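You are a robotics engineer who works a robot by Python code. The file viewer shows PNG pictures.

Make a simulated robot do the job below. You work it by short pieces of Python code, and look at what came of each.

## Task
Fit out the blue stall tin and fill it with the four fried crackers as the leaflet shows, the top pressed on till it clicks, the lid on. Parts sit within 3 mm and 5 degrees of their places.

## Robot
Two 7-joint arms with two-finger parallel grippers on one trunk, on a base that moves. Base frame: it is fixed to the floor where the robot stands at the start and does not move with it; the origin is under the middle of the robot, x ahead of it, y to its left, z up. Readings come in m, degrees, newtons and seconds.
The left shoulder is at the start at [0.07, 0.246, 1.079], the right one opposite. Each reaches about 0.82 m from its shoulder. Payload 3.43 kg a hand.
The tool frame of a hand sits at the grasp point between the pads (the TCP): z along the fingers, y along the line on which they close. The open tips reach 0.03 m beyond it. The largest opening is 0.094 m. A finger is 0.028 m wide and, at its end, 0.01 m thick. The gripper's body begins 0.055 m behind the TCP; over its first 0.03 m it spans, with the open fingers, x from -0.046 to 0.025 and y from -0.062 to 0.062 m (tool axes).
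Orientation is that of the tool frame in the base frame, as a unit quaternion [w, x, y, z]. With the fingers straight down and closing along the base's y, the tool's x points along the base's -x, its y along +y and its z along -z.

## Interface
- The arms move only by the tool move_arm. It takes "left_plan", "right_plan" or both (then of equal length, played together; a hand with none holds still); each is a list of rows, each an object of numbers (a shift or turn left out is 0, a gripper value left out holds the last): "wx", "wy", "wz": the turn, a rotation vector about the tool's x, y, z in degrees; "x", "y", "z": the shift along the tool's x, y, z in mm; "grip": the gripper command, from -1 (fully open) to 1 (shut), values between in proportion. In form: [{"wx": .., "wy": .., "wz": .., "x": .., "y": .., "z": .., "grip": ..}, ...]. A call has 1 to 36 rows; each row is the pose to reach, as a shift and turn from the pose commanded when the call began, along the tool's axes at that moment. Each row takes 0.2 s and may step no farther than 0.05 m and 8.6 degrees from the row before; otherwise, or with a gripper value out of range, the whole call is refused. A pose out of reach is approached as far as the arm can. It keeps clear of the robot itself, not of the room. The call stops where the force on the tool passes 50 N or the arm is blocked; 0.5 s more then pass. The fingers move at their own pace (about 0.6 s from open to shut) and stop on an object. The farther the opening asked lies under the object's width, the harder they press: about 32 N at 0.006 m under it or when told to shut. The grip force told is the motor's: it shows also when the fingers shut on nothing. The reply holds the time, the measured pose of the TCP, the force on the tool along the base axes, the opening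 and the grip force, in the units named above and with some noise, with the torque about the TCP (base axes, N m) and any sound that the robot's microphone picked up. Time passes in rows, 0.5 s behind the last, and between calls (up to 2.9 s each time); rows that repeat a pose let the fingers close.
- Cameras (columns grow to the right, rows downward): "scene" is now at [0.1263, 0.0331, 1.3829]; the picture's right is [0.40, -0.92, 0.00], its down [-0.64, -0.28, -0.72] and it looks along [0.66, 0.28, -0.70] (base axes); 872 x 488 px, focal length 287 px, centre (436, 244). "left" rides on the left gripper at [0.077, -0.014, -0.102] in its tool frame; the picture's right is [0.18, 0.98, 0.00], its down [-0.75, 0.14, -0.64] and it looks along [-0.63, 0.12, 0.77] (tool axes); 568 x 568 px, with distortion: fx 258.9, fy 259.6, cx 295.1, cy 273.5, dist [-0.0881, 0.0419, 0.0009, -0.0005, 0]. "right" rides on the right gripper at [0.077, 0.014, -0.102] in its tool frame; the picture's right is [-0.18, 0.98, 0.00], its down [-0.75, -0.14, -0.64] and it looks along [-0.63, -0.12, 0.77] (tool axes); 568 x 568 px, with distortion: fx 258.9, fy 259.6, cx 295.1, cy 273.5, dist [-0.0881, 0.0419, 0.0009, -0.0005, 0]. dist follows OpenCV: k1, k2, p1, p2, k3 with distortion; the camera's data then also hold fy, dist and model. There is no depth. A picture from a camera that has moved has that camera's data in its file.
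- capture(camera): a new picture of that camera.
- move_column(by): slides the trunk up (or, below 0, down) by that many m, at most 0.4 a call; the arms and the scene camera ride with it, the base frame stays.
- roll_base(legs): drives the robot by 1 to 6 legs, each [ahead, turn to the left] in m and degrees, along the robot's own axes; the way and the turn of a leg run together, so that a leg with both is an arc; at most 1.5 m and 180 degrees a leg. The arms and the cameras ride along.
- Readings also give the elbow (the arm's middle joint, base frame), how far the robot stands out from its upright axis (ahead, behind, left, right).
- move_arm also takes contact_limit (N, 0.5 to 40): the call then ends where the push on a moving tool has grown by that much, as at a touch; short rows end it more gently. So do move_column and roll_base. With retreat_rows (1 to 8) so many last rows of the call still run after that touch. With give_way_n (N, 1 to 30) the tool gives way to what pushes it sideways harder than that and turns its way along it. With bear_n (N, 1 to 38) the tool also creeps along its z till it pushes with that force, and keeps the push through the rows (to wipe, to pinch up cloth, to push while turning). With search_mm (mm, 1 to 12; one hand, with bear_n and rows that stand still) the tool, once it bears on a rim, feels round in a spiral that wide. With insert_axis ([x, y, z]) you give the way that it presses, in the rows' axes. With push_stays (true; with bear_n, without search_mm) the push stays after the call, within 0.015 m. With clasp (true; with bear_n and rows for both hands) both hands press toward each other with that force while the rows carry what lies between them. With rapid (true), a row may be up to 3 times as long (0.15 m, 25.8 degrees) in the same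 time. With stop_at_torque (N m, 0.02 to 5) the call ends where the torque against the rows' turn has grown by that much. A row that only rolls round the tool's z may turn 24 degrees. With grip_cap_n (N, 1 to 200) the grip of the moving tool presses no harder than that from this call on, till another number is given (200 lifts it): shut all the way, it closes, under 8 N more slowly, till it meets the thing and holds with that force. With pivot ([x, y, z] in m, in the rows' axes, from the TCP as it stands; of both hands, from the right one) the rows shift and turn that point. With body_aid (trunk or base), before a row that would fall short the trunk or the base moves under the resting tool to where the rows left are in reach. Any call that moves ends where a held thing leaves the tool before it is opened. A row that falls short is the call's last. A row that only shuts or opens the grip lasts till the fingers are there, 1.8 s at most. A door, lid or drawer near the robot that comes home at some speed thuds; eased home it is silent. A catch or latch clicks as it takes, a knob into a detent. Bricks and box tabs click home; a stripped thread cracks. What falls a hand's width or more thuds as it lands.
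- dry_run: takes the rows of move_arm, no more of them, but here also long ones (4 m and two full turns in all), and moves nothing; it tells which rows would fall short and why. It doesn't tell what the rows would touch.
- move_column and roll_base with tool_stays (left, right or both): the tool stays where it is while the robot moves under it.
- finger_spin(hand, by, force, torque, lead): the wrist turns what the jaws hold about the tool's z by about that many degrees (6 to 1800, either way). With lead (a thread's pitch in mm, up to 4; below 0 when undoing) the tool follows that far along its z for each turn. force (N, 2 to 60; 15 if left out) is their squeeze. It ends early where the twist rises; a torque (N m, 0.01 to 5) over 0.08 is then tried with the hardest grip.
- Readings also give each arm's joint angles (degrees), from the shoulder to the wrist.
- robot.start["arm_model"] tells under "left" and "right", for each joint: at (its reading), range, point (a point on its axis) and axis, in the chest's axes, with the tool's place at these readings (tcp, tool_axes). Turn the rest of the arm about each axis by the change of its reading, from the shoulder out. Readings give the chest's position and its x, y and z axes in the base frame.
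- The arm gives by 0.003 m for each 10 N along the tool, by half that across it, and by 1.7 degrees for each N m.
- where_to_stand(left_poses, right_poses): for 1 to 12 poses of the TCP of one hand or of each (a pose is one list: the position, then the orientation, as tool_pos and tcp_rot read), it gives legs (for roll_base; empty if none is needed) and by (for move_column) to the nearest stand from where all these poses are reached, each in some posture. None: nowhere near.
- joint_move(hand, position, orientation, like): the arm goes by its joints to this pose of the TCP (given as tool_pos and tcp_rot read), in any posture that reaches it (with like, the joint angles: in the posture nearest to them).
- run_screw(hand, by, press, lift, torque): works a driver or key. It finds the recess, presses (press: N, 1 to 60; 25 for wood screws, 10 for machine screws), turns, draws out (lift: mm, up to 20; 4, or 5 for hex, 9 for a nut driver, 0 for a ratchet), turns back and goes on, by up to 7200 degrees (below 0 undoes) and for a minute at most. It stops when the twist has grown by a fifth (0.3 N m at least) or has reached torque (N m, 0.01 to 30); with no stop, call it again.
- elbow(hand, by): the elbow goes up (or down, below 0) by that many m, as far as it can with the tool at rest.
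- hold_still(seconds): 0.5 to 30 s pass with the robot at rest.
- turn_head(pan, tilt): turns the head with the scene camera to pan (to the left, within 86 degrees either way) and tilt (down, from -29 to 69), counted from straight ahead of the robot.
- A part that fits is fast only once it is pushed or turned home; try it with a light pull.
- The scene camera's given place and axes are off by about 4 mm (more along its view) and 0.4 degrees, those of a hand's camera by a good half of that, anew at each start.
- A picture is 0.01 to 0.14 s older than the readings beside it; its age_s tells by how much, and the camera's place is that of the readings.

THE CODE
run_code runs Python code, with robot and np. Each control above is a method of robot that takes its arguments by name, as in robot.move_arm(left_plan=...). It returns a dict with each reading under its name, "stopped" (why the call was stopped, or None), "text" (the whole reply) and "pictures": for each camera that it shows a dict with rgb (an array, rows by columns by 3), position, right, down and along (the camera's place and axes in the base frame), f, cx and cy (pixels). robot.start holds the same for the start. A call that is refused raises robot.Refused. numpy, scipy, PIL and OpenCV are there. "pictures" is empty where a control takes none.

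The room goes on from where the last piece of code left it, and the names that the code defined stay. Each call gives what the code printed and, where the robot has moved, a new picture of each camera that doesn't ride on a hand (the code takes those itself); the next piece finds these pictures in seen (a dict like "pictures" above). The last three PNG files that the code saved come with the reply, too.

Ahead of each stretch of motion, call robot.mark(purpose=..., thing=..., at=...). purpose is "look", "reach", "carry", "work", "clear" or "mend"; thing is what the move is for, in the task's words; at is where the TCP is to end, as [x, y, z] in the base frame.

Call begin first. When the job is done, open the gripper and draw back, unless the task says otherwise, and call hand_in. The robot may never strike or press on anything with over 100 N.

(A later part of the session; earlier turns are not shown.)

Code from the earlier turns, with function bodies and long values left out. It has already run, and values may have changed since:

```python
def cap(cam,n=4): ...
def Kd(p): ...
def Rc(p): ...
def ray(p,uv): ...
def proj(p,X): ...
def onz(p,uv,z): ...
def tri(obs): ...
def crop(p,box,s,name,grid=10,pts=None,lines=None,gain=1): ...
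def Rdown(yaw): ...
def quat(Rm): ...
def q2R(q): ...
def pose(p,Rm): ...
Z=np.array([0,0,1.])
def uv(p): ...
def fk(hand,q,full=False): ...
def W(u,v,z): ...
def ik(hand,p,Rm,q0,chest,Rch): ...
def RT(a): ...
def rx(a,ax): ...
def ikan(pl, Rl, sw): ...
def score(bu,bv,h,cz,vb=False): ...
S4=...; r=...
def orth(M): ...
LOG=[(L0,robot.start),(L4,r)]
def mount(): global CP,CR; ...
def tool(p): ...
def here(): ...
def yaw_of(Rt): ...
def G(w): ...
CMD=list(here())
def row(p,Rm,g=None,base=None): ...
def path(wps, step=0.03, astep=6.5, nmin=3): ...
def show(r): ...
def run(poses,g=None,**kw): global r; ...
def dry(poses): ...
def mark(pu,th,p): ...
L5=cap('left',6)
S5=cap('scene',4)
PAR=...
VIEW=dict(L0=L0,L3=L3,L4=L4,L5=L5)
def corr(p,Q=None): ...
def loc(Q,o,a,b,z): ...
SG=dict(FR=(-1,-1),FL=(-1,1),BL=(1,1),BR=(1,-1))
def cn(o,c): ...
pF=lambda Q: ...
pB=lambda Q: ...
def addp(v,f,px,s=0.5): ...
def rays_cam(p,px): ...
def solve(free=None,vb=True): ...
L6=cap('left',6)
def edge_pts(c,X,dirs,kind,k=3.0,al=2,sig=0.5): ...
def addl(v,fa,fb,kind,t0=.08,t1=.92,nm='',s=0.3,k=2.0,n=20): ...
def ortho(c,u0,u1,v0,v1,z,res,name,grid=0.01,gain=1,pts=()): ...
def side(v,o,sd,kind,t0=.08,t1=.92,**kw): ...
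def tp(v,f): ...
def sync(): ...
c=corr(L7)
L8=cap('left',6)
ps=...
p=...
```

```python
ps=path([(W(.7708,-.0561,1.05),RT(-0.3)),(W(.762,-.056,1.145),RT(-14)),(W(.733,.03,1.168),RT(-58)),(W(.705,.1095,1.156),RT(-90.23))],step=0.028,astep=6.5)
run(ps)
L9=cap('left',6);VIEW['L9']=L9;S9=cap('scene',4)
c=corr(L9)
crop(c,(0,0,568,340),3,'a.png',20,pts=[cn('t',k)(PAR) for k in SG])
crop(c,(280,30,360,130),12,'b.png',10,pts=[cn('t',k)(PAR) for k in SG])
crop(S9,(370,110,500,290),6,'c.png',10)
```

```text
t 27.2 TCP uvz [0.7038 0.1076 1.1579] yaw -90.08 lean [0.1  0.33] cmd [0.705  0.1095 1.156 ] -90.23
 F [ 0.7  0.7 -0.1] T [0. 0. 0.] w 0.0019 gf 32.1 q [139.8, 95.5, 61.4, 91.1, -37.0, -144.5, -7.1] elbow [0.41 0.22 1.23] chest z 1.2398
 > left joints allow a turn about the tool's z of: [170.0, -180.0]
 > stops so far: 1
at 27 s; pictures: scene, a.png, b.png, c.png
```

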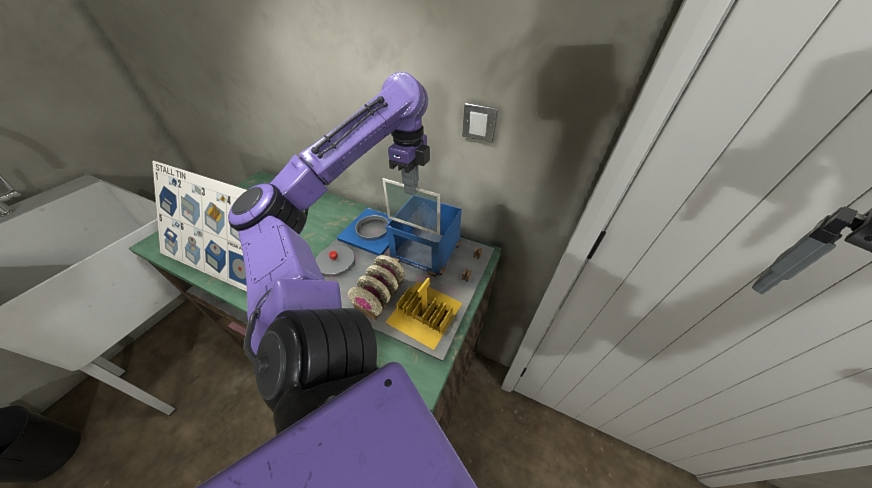

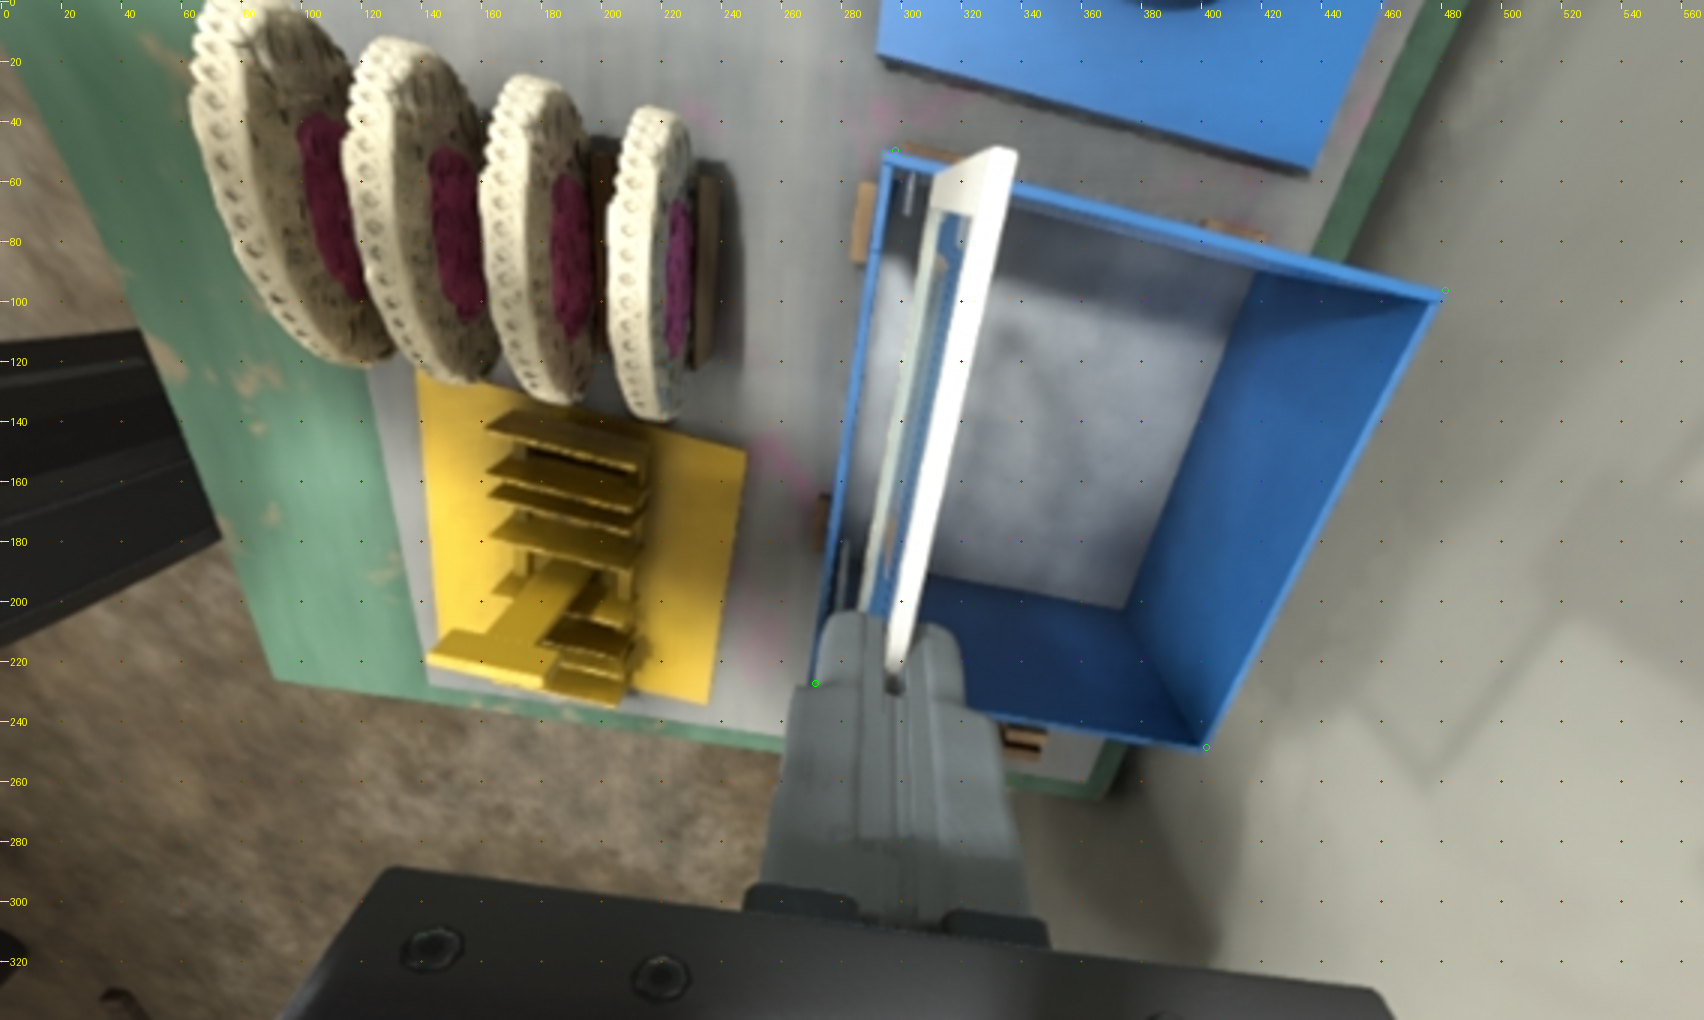

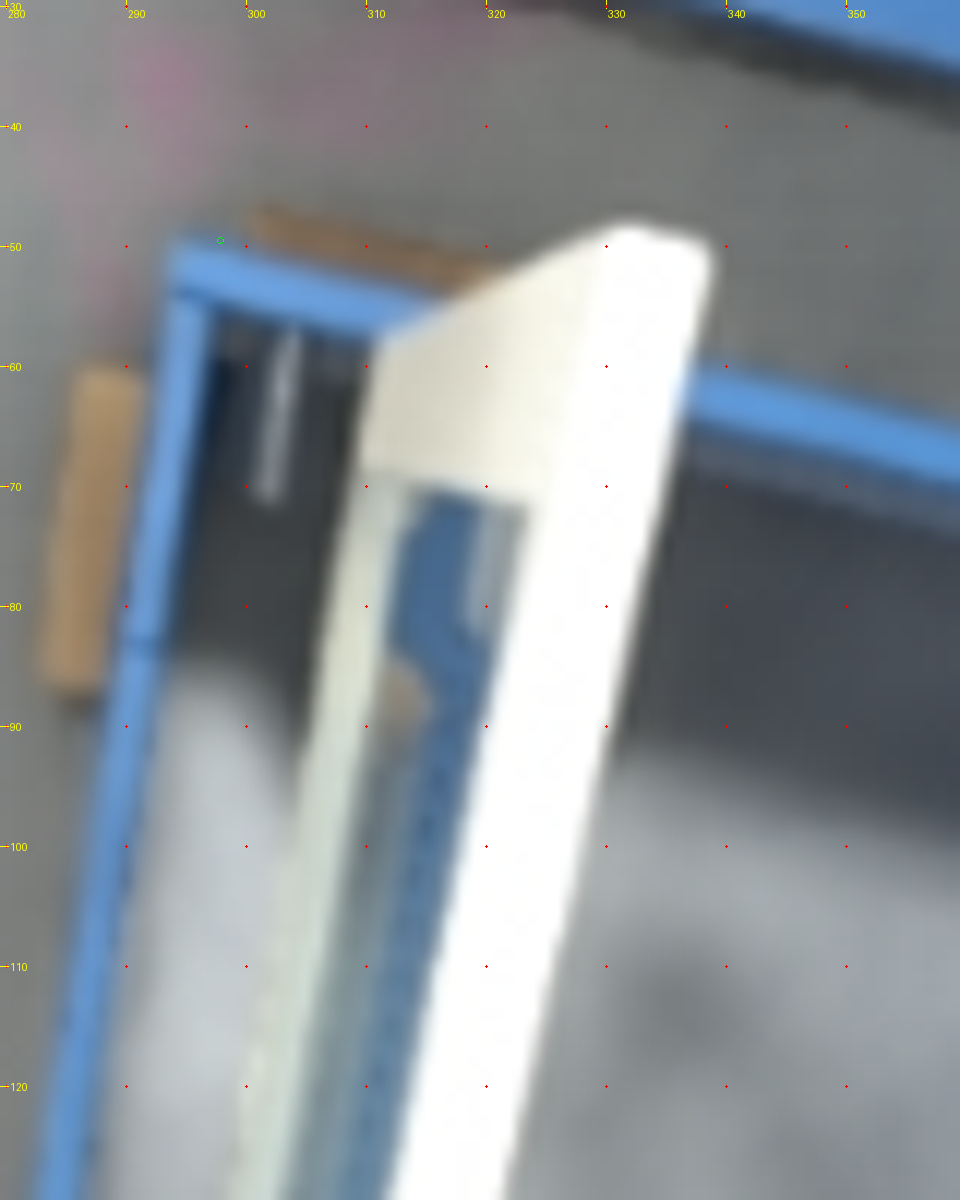

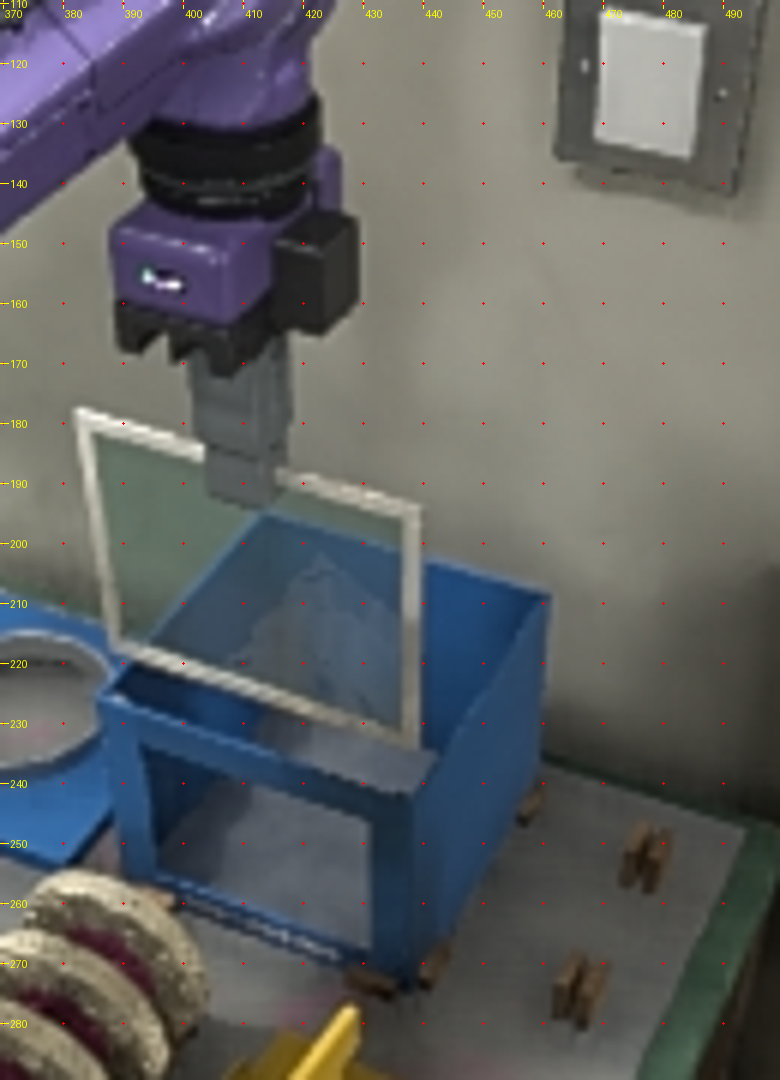

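```python
for s in (S4,S5,S9): print(s['position'],s['along'])
mount();print(CP,CR)
print(np.array([q2R(rr['left_tcp_rot']).T@(p['position']-rr['left_tool_pos']) for p,rr in LOG]).std(0))
addp('L9',cn('t','FL'),(295.6,51.7));addp('L9',cn('t','BL'),(479.5,98.5));addp('L9',cn('t','BR'),(400,249.3))
addp('L9',cn('r','BL'),(248.3,150));addp('L9',cn('r','BR'),(235.3,234));addp('L9',cn('o','FR'),(291.3,17.7));addp('L9',cn('o','BR'),(436,56.3))
addp('L7',pF,(334.6,49.8));addp('L7',cn('r','BL'),(513.5,11.5))
solve(vb=False)
for sd,t0,t1 in [('F',.3,.92),('L',.25,.92),('B',.1,.9),('R',.5,.9)]: side('L9','t',sd,'bridge',t0,t1,s=0.25)
side('L7','t','R','bridge',.12,.7,s=0.4);side('L9','r','B','step');side('L9','o','R','step')
solve()
c=corr(L9)
ortho(c,.68,.73,.17,.205,PAR['tz'],0.00005,'a.png',0.005)
ortho(c,.68,.88,.015,.205,PAR['tz'],0.00016,'b.png',0.01)
```

```text
[ 0.222  -0.1658  1.5413] [ 0.5807  0.4013 -0.7084]
[ 0.222  -0.1659  1.5408] [ 0.5806  0.4014 -0.7084]
[ 0.222  -0.1656  1.5418] [ 0.5806  0.4013 -0.7085]
[ 0.0773 -0.0145 -0.1028] [[ 0.184   0.9829  0.0007]
 [-0.7535  0.1415 -0.6421]
 [-0.6312  0.1176  0.7666]]
[0.0007 0.0011 0.0007]
hx=-0.0010(0.0004), hy=0.0017(0.0002), hz=-0.0016(0.0008), ax=-0.1205(0.0305), ay=-0.0835(0.0502), az=0.2784(0.0372), tu=0.7744(0.0002), tv=0.1090(0.0002), ty=-0.2069(0.0816), ta=0.0834(0.0002), tb=0.0836(0.0001), tz=0.9932(0.0008), ru=0.5574(0.0003), rv=0.0049(0.0003), ry=-5.1991(0.0967), ra=0.0791(0.0001), rb=0.0755(0.0002), rz=0.8551(0.0010), bu=0.6699(0.0008), bv=0.1599(0.0004), by=-0.2561(0.0742), ba=0.2094(0.0006), bb=0.2548(0.0004), bz=0.8511(0.0013), pu=0.7683(0.0009), pv=-0.0585(0.0003), py=-0.4836(0.1633), pa=0.0805(0.0008), pz=0.9864(0.0021), ou=0.7697(0.0005), ov=0.3135(0.0006), oy=-0.2279(0.1219), oa=0.0884(0.0004), oz=0.8684(0.0012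), cr=0.0550(100.0000), cz=0.8850(100.0000), ha=0.0235(0.0003), hz_=0.9810(0.0014), fw=0.0139(0.0002), fe=0.0010(0.0002), fz=0.0300(0.0006)
pts [('L3', (439.0, 221.0), array([-0.2,  1. ])), ('L4', (402.0, 178.3), array([0.2, 1.6])), ('L4', (496.5, 151.0), array([ 1.1, -0. ])), ('L4', (408.2, 248.5), array([0. , 1.2])), ('L5', (537.3, 138.4), array([ 1.2, -0. ])), ('L3', (443.5, 19.7), array([-0.9,  0.1])), ('L4', (356.3, 190.0), array([1. , 0.7])), ('L4', (377.2, 87.5), array([0.8, 0.5])), ('L6', (319.5, 51.7), array([ 0.5, -1.8])), ('L6', (470.3, 21.8), array([ 1.2, -0.3])), ('L6', (473.3, 95.7), array([ 0.3, -1.6])), ('L7', (513.5, 11.5), array([-0.3,  1.6]))]
lines [('L4', 'tR', array([0.6, 0. ])), ('L5', 'tB', array([-0.1, -0.5]))]
cost 42.94973439099847 238
at 27 s; pictures: a.png, b.png
```

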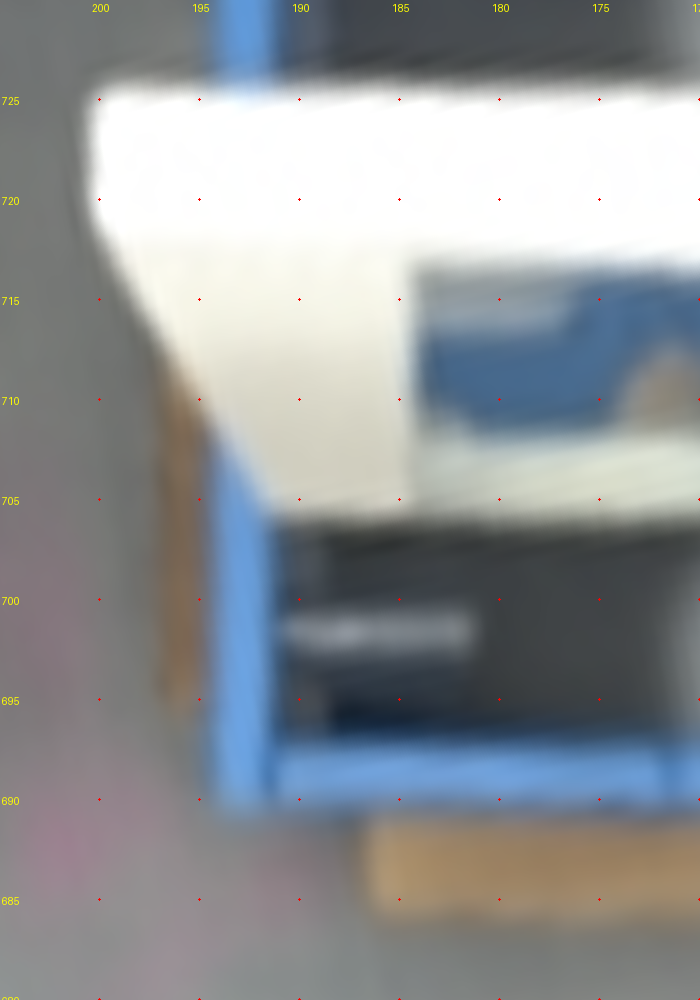

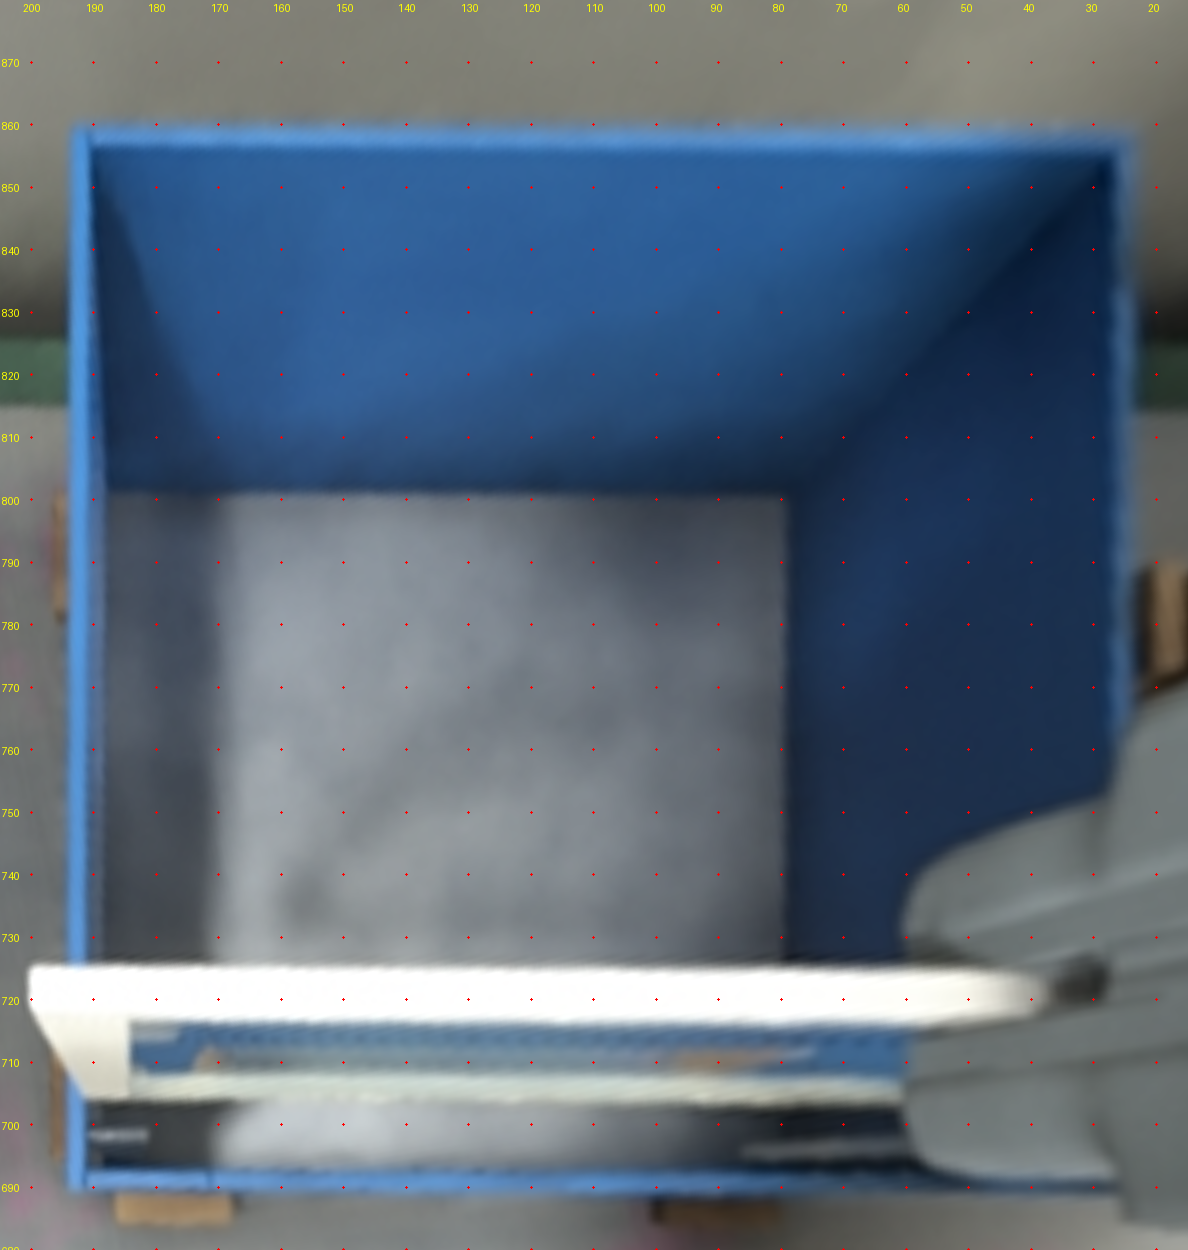

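```python
print(uv(c['position']))
def rel(du,dv,dz,dyaw=0,**kw): return path([(CMD[0]+W(du,dv,dz),rx(np.radians(dyaw),Z)@CMD[1])],**kw)
run(rel(-.0092,-.0006,-.013))
L10=cap('left',6);c=corr(L10);print(uv(c['position']))
ortho(c,.68,.72,.17,.205,PAR['tz'],0.00005,'a.png',0.005)
ortho(c,.68,.73,.015,.205,PAR['tz'],0.00013,'b.png',0.01)
```

```text
[0.6912 0.1833 1.2622]
t 28.1 TCP uvz [0.6955 0.1054 1.1434] yaw -90.09 lean [0.2  0.24] cmd [0.6958 0.1089 1.143 ] -90.23
 F [ 0.2 -0.4 -0.5] T [ 0.01 -0.   -0.02] w 0.0019 gf 32.1 q [139.5, 98.2, 61.2, 94.4, -38.5, -143.8, -6.6] elbow [0.4  0.22 1.21] chest z 1.2398
 > left joints allow a turn about the tool's z of: [180.0, -180.0]
 > stops so far: 1
[0.6825 0.1812 1.2481]
at 28 s; pictures: scene, a.png, b.png
```

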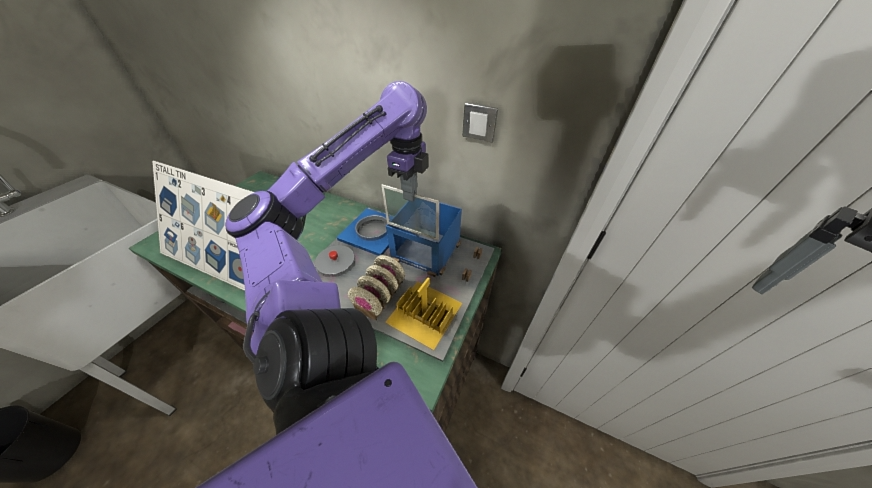

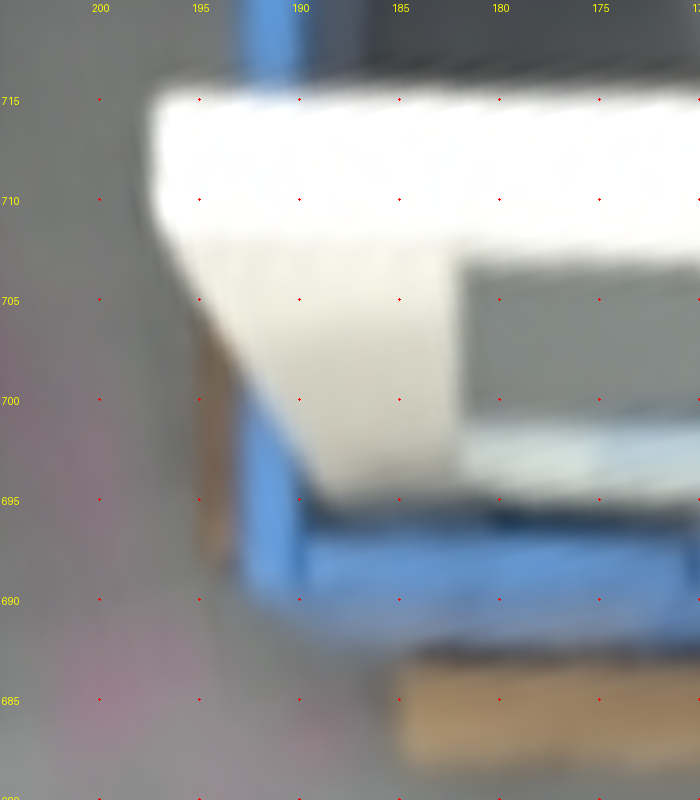

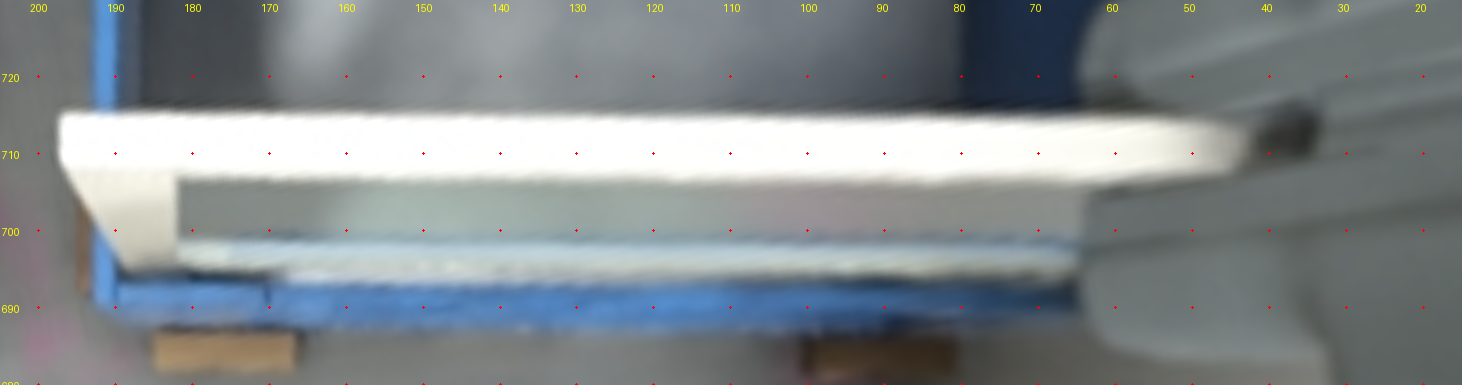

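```python
p0=CMD[0]+W(-.0003,.0003,0)
dz=np.cumsum([.002,.003,.003,.003,.004]+[.005]*19+[.004,.002]);print(dz[-1])
C_before=[CMD[0].copy(),CMD[1].copy()]
run([(p0-Z*d,CMD[1]) for d in dz],contact_limit=4)
L11=cap('left',6);c=corr(L11);S11=cap('scene',4)
crop(c,(0,0,568,340),3,'a.png',20,pts=[cn('t',k)(PAR) for k in SG])
crop(S11,(370,160,500,290),8,'c.png',10)
```

```text
0.11600000000000003
t 33.7 TCP uvz [0.6954 0.1086 1.0271] yaw -90.06 lean [0.13 0.28] cmd [0.6955 0.1092 1.027 ] -90.23
 F [ 0.   0.7 -0.2] T [-0.02  0.04  0.03] w 0.0019 gf 32.6 q [139.0, 104.6, 46.9, 96.9, -60.6, -118.6, -24.1] elbow [0.38 0.23 1.19] chest z 1.2398
 > left joints allow a turn about the tool's z of: [160.0, -200.0]
 > stops so far: 1
at 34 s; pictures: scene, a.png, c.png
```

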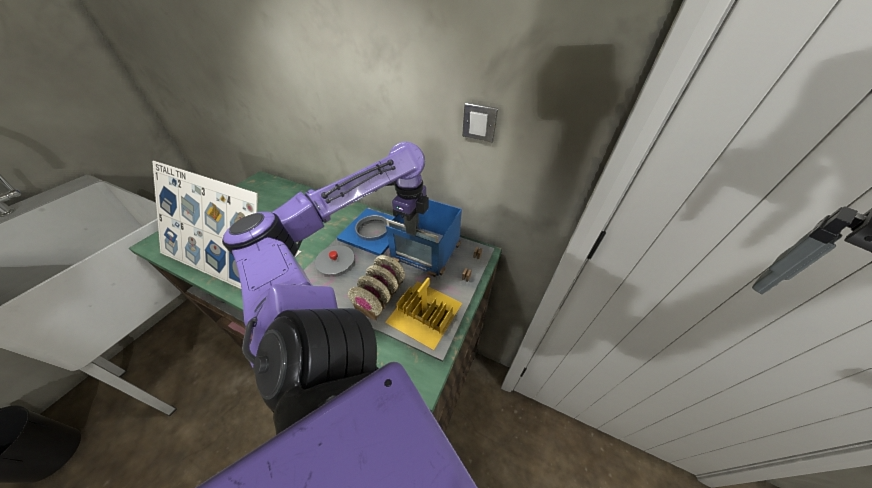

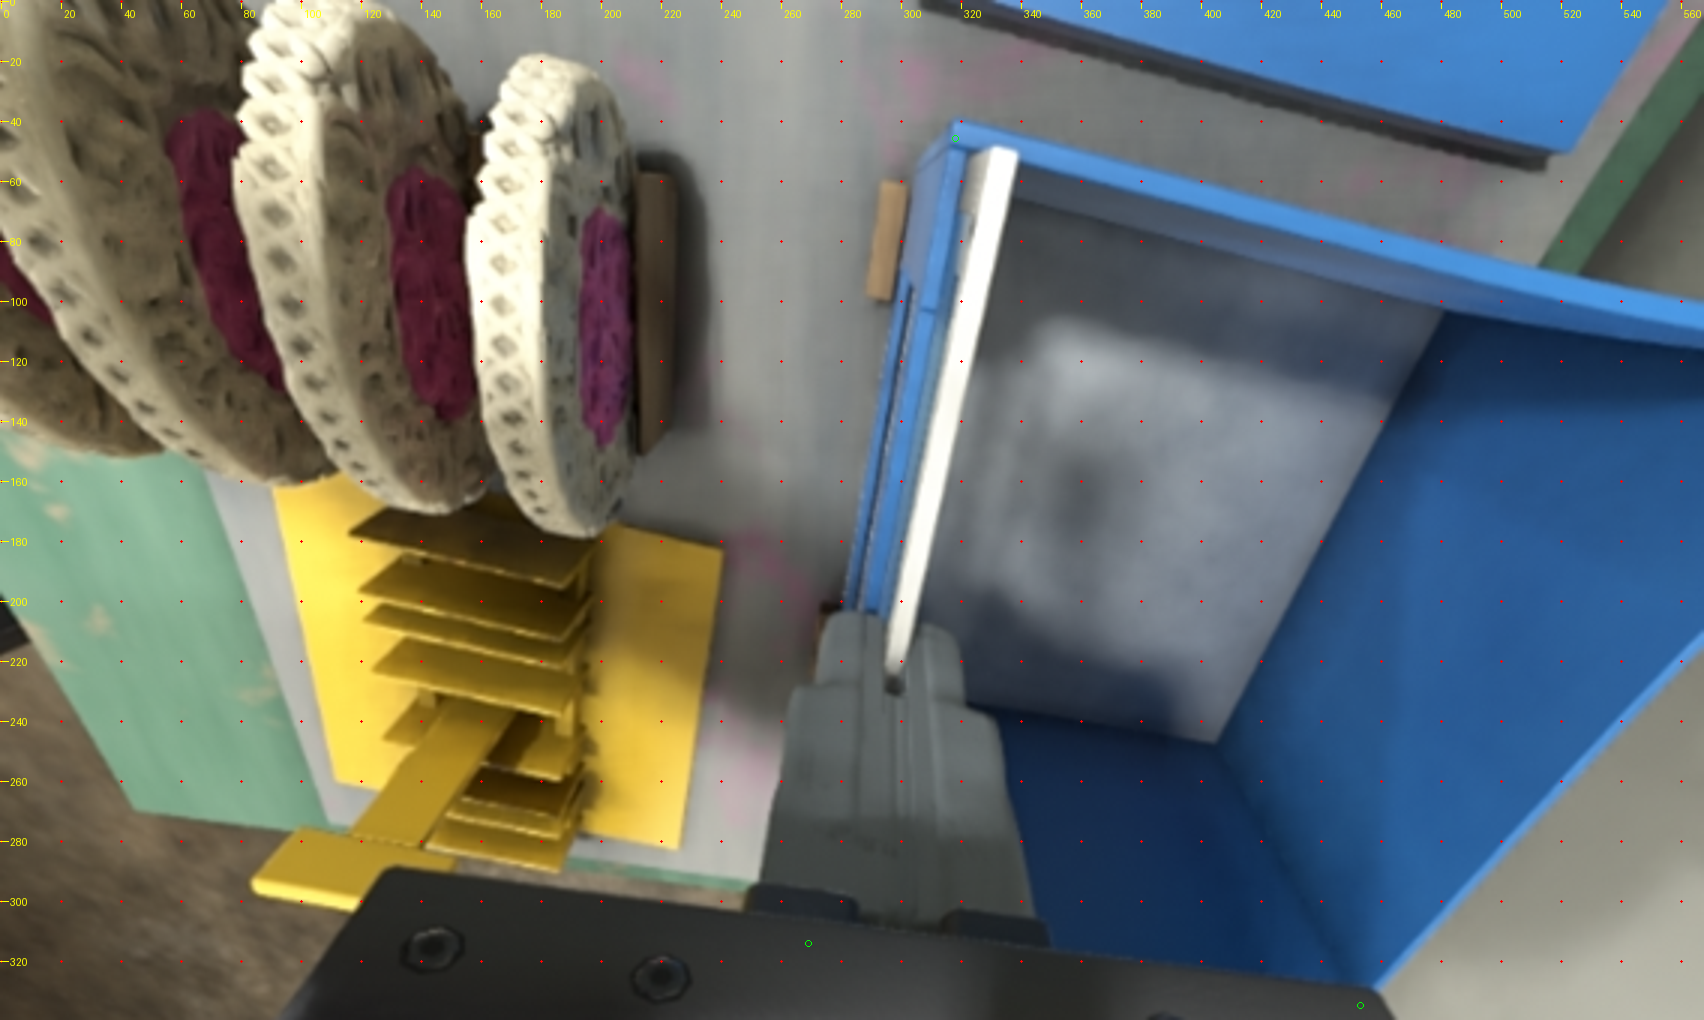

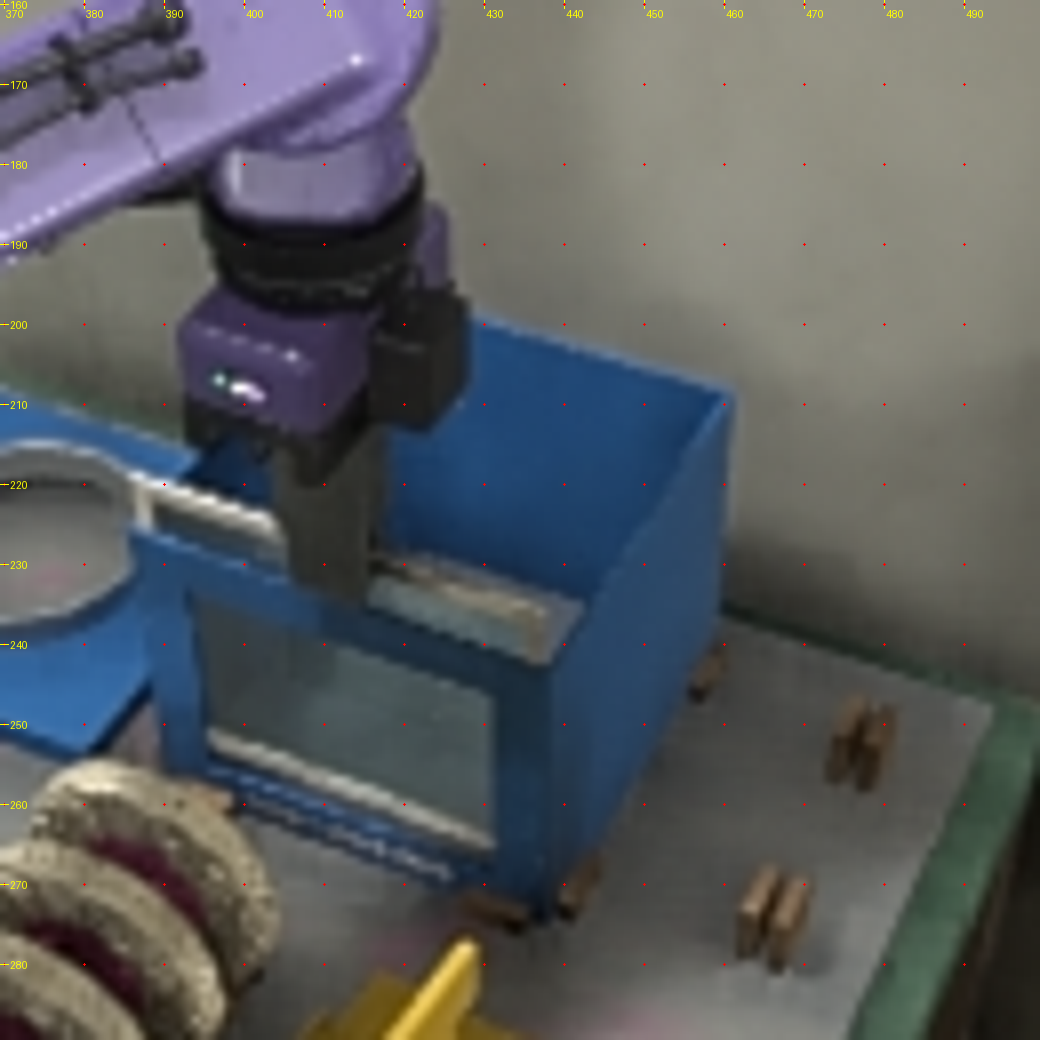

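```python
VIEW['L10']=L10;VIEW['L11']=L11
p0=CMD[0].copy()
run([(p0-Z*d,CMD[1]) for d in np.arange(1,8)*.001],contact_limit=2.5)
```

```text
t 35.8 TCP uvz [0.6953 0.1077 1.0221] yaw -89.97 lean [0.22 0.32] cmd [0.6953 0.1077 1.0221] -89.97
 F [0.7 0.4 0.8] T [-0.03 -0.01 -0.02] w 0.0019 gf 31.8 q [138.9, 104.7, 46.2, 96.7, -61.4, -117.4, -24.9] elbow [0.38 0.23 1.19] chest z 1.2397
 > left joints allow a turn about the tool's z of: [150.0, -200.0]
 > stops so far: 1
 > stopped in row 7 (left hand): the force on the tool changed by as much as was asked; the commanded pose now lies on the row's line, as far along as the tool got
at 36 s; pictures: scene
```

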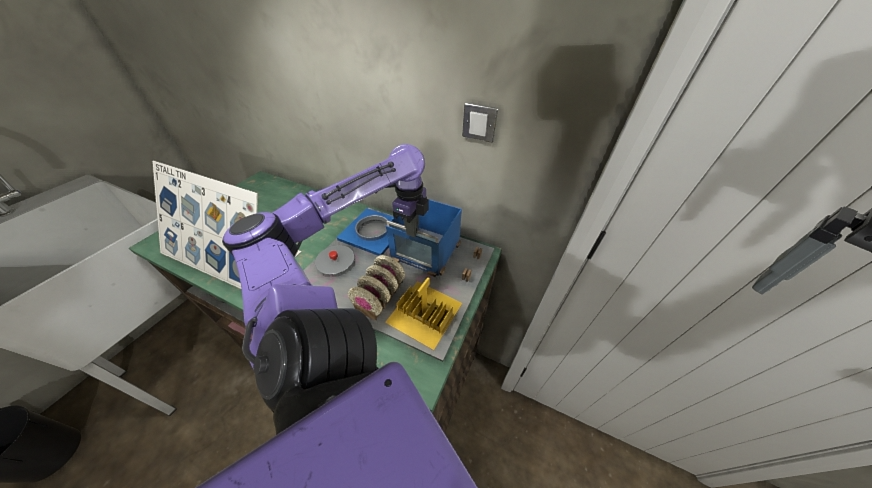

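```python
CMD[:]=[p0-Z*0.005,C_before[1]]
HIST=[]
def run(poses,g=None,**kw):
    global r
    gs=g if isinstance(g,list) else [g]*len(poses)
    r=robot.move_arm(left_plan=[row(p,Rm,gg) for (p,Rm),gg in zip(poses,gs)],**kw)
    LOG.append((robot.capture(camera='left')['pictures']['left'],{k:v for k,v in r.items() if k!='pictures'}))
    pm,Rm=here();pm=(pm+np.array(r['left_tool_pos']))/2
    if r['stopped'] and "row's line" in r['text']:
        allp=[tuple(CMD)]+list(poses);best=None
        for (a,Ra),(b,Rb) in zip(allp[:-1],allp[1:]):
            t=np.clip((pm-a)@(b-a)/max((b-a)@(b-a),1e-12),0,1);q=a+t*(b-a);e=np.linalg.norm(q-pm)
            if best is None or e<best[0]: best=(e,q,orth(Ra*(1-t)+Rb*t))
        CMD[:]=best[1:]
    elif r['stopped'] or 'bear_n' in kw or 'give_way_n' in kw or 'commanded pose' in r['text']: CMD[:]=[pm,Rm]
    else: CMD[:]=[np.array(poses[-1][0]),poses[-1][1]]
    HIST.append((CMD[0].copy(),CMD[1].copy(),*here(),np.array(r['left_tool_pos']),q2R(r['left_tcp_rot'])))
    show(r);print(' read',uv(np.array(r['left_tool_pos'])));return r
mark('clear','window pane',CMD[0]+Z*0.03)
ps=[(CMD[0]+Z*0.0006,CMD[1])]*2+path([(CMD[0]+W(0,0,.03),CMD[1])])
run(ps,G(0.02))
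L12=cap('left',6);VIEW['L12']=L12;c=corr(L12);S12=cap('scene',4)
crop(c,(0,0,568,340),3,'a.png',20,pts=[cn('t',k)(PAR) for k in SG])
crop(c,(280,30,360,130),10,'b.png',10)
crop(S12,(370,160,500,290),8,'c.png',10)
```

```text
t 37.7 TCP uvz [0.6941 0.1081 1.0524] yaw -90.0 lean [0.12 0.27] cmd [0.6955 0.1092 1.052 ] -90.23
 F [-0.2  0.  -0.3] T [-0.01 -0.01 -0.02] w 0.0201 gf 0.0 q [138.3, 103.9, 51.0, 97.2, -56.5, -123.7, -21.0] elbow [0.38 0.23 1.2 ] chest z 1.2397
 > left joints allow a turn about the tool's z of: [160.0, -190.0]
 > stops so far: 1
 read [0.6959 0.1086 1.0515]
at 38 s; pictures: scene, a.png, b.png, c.png
```

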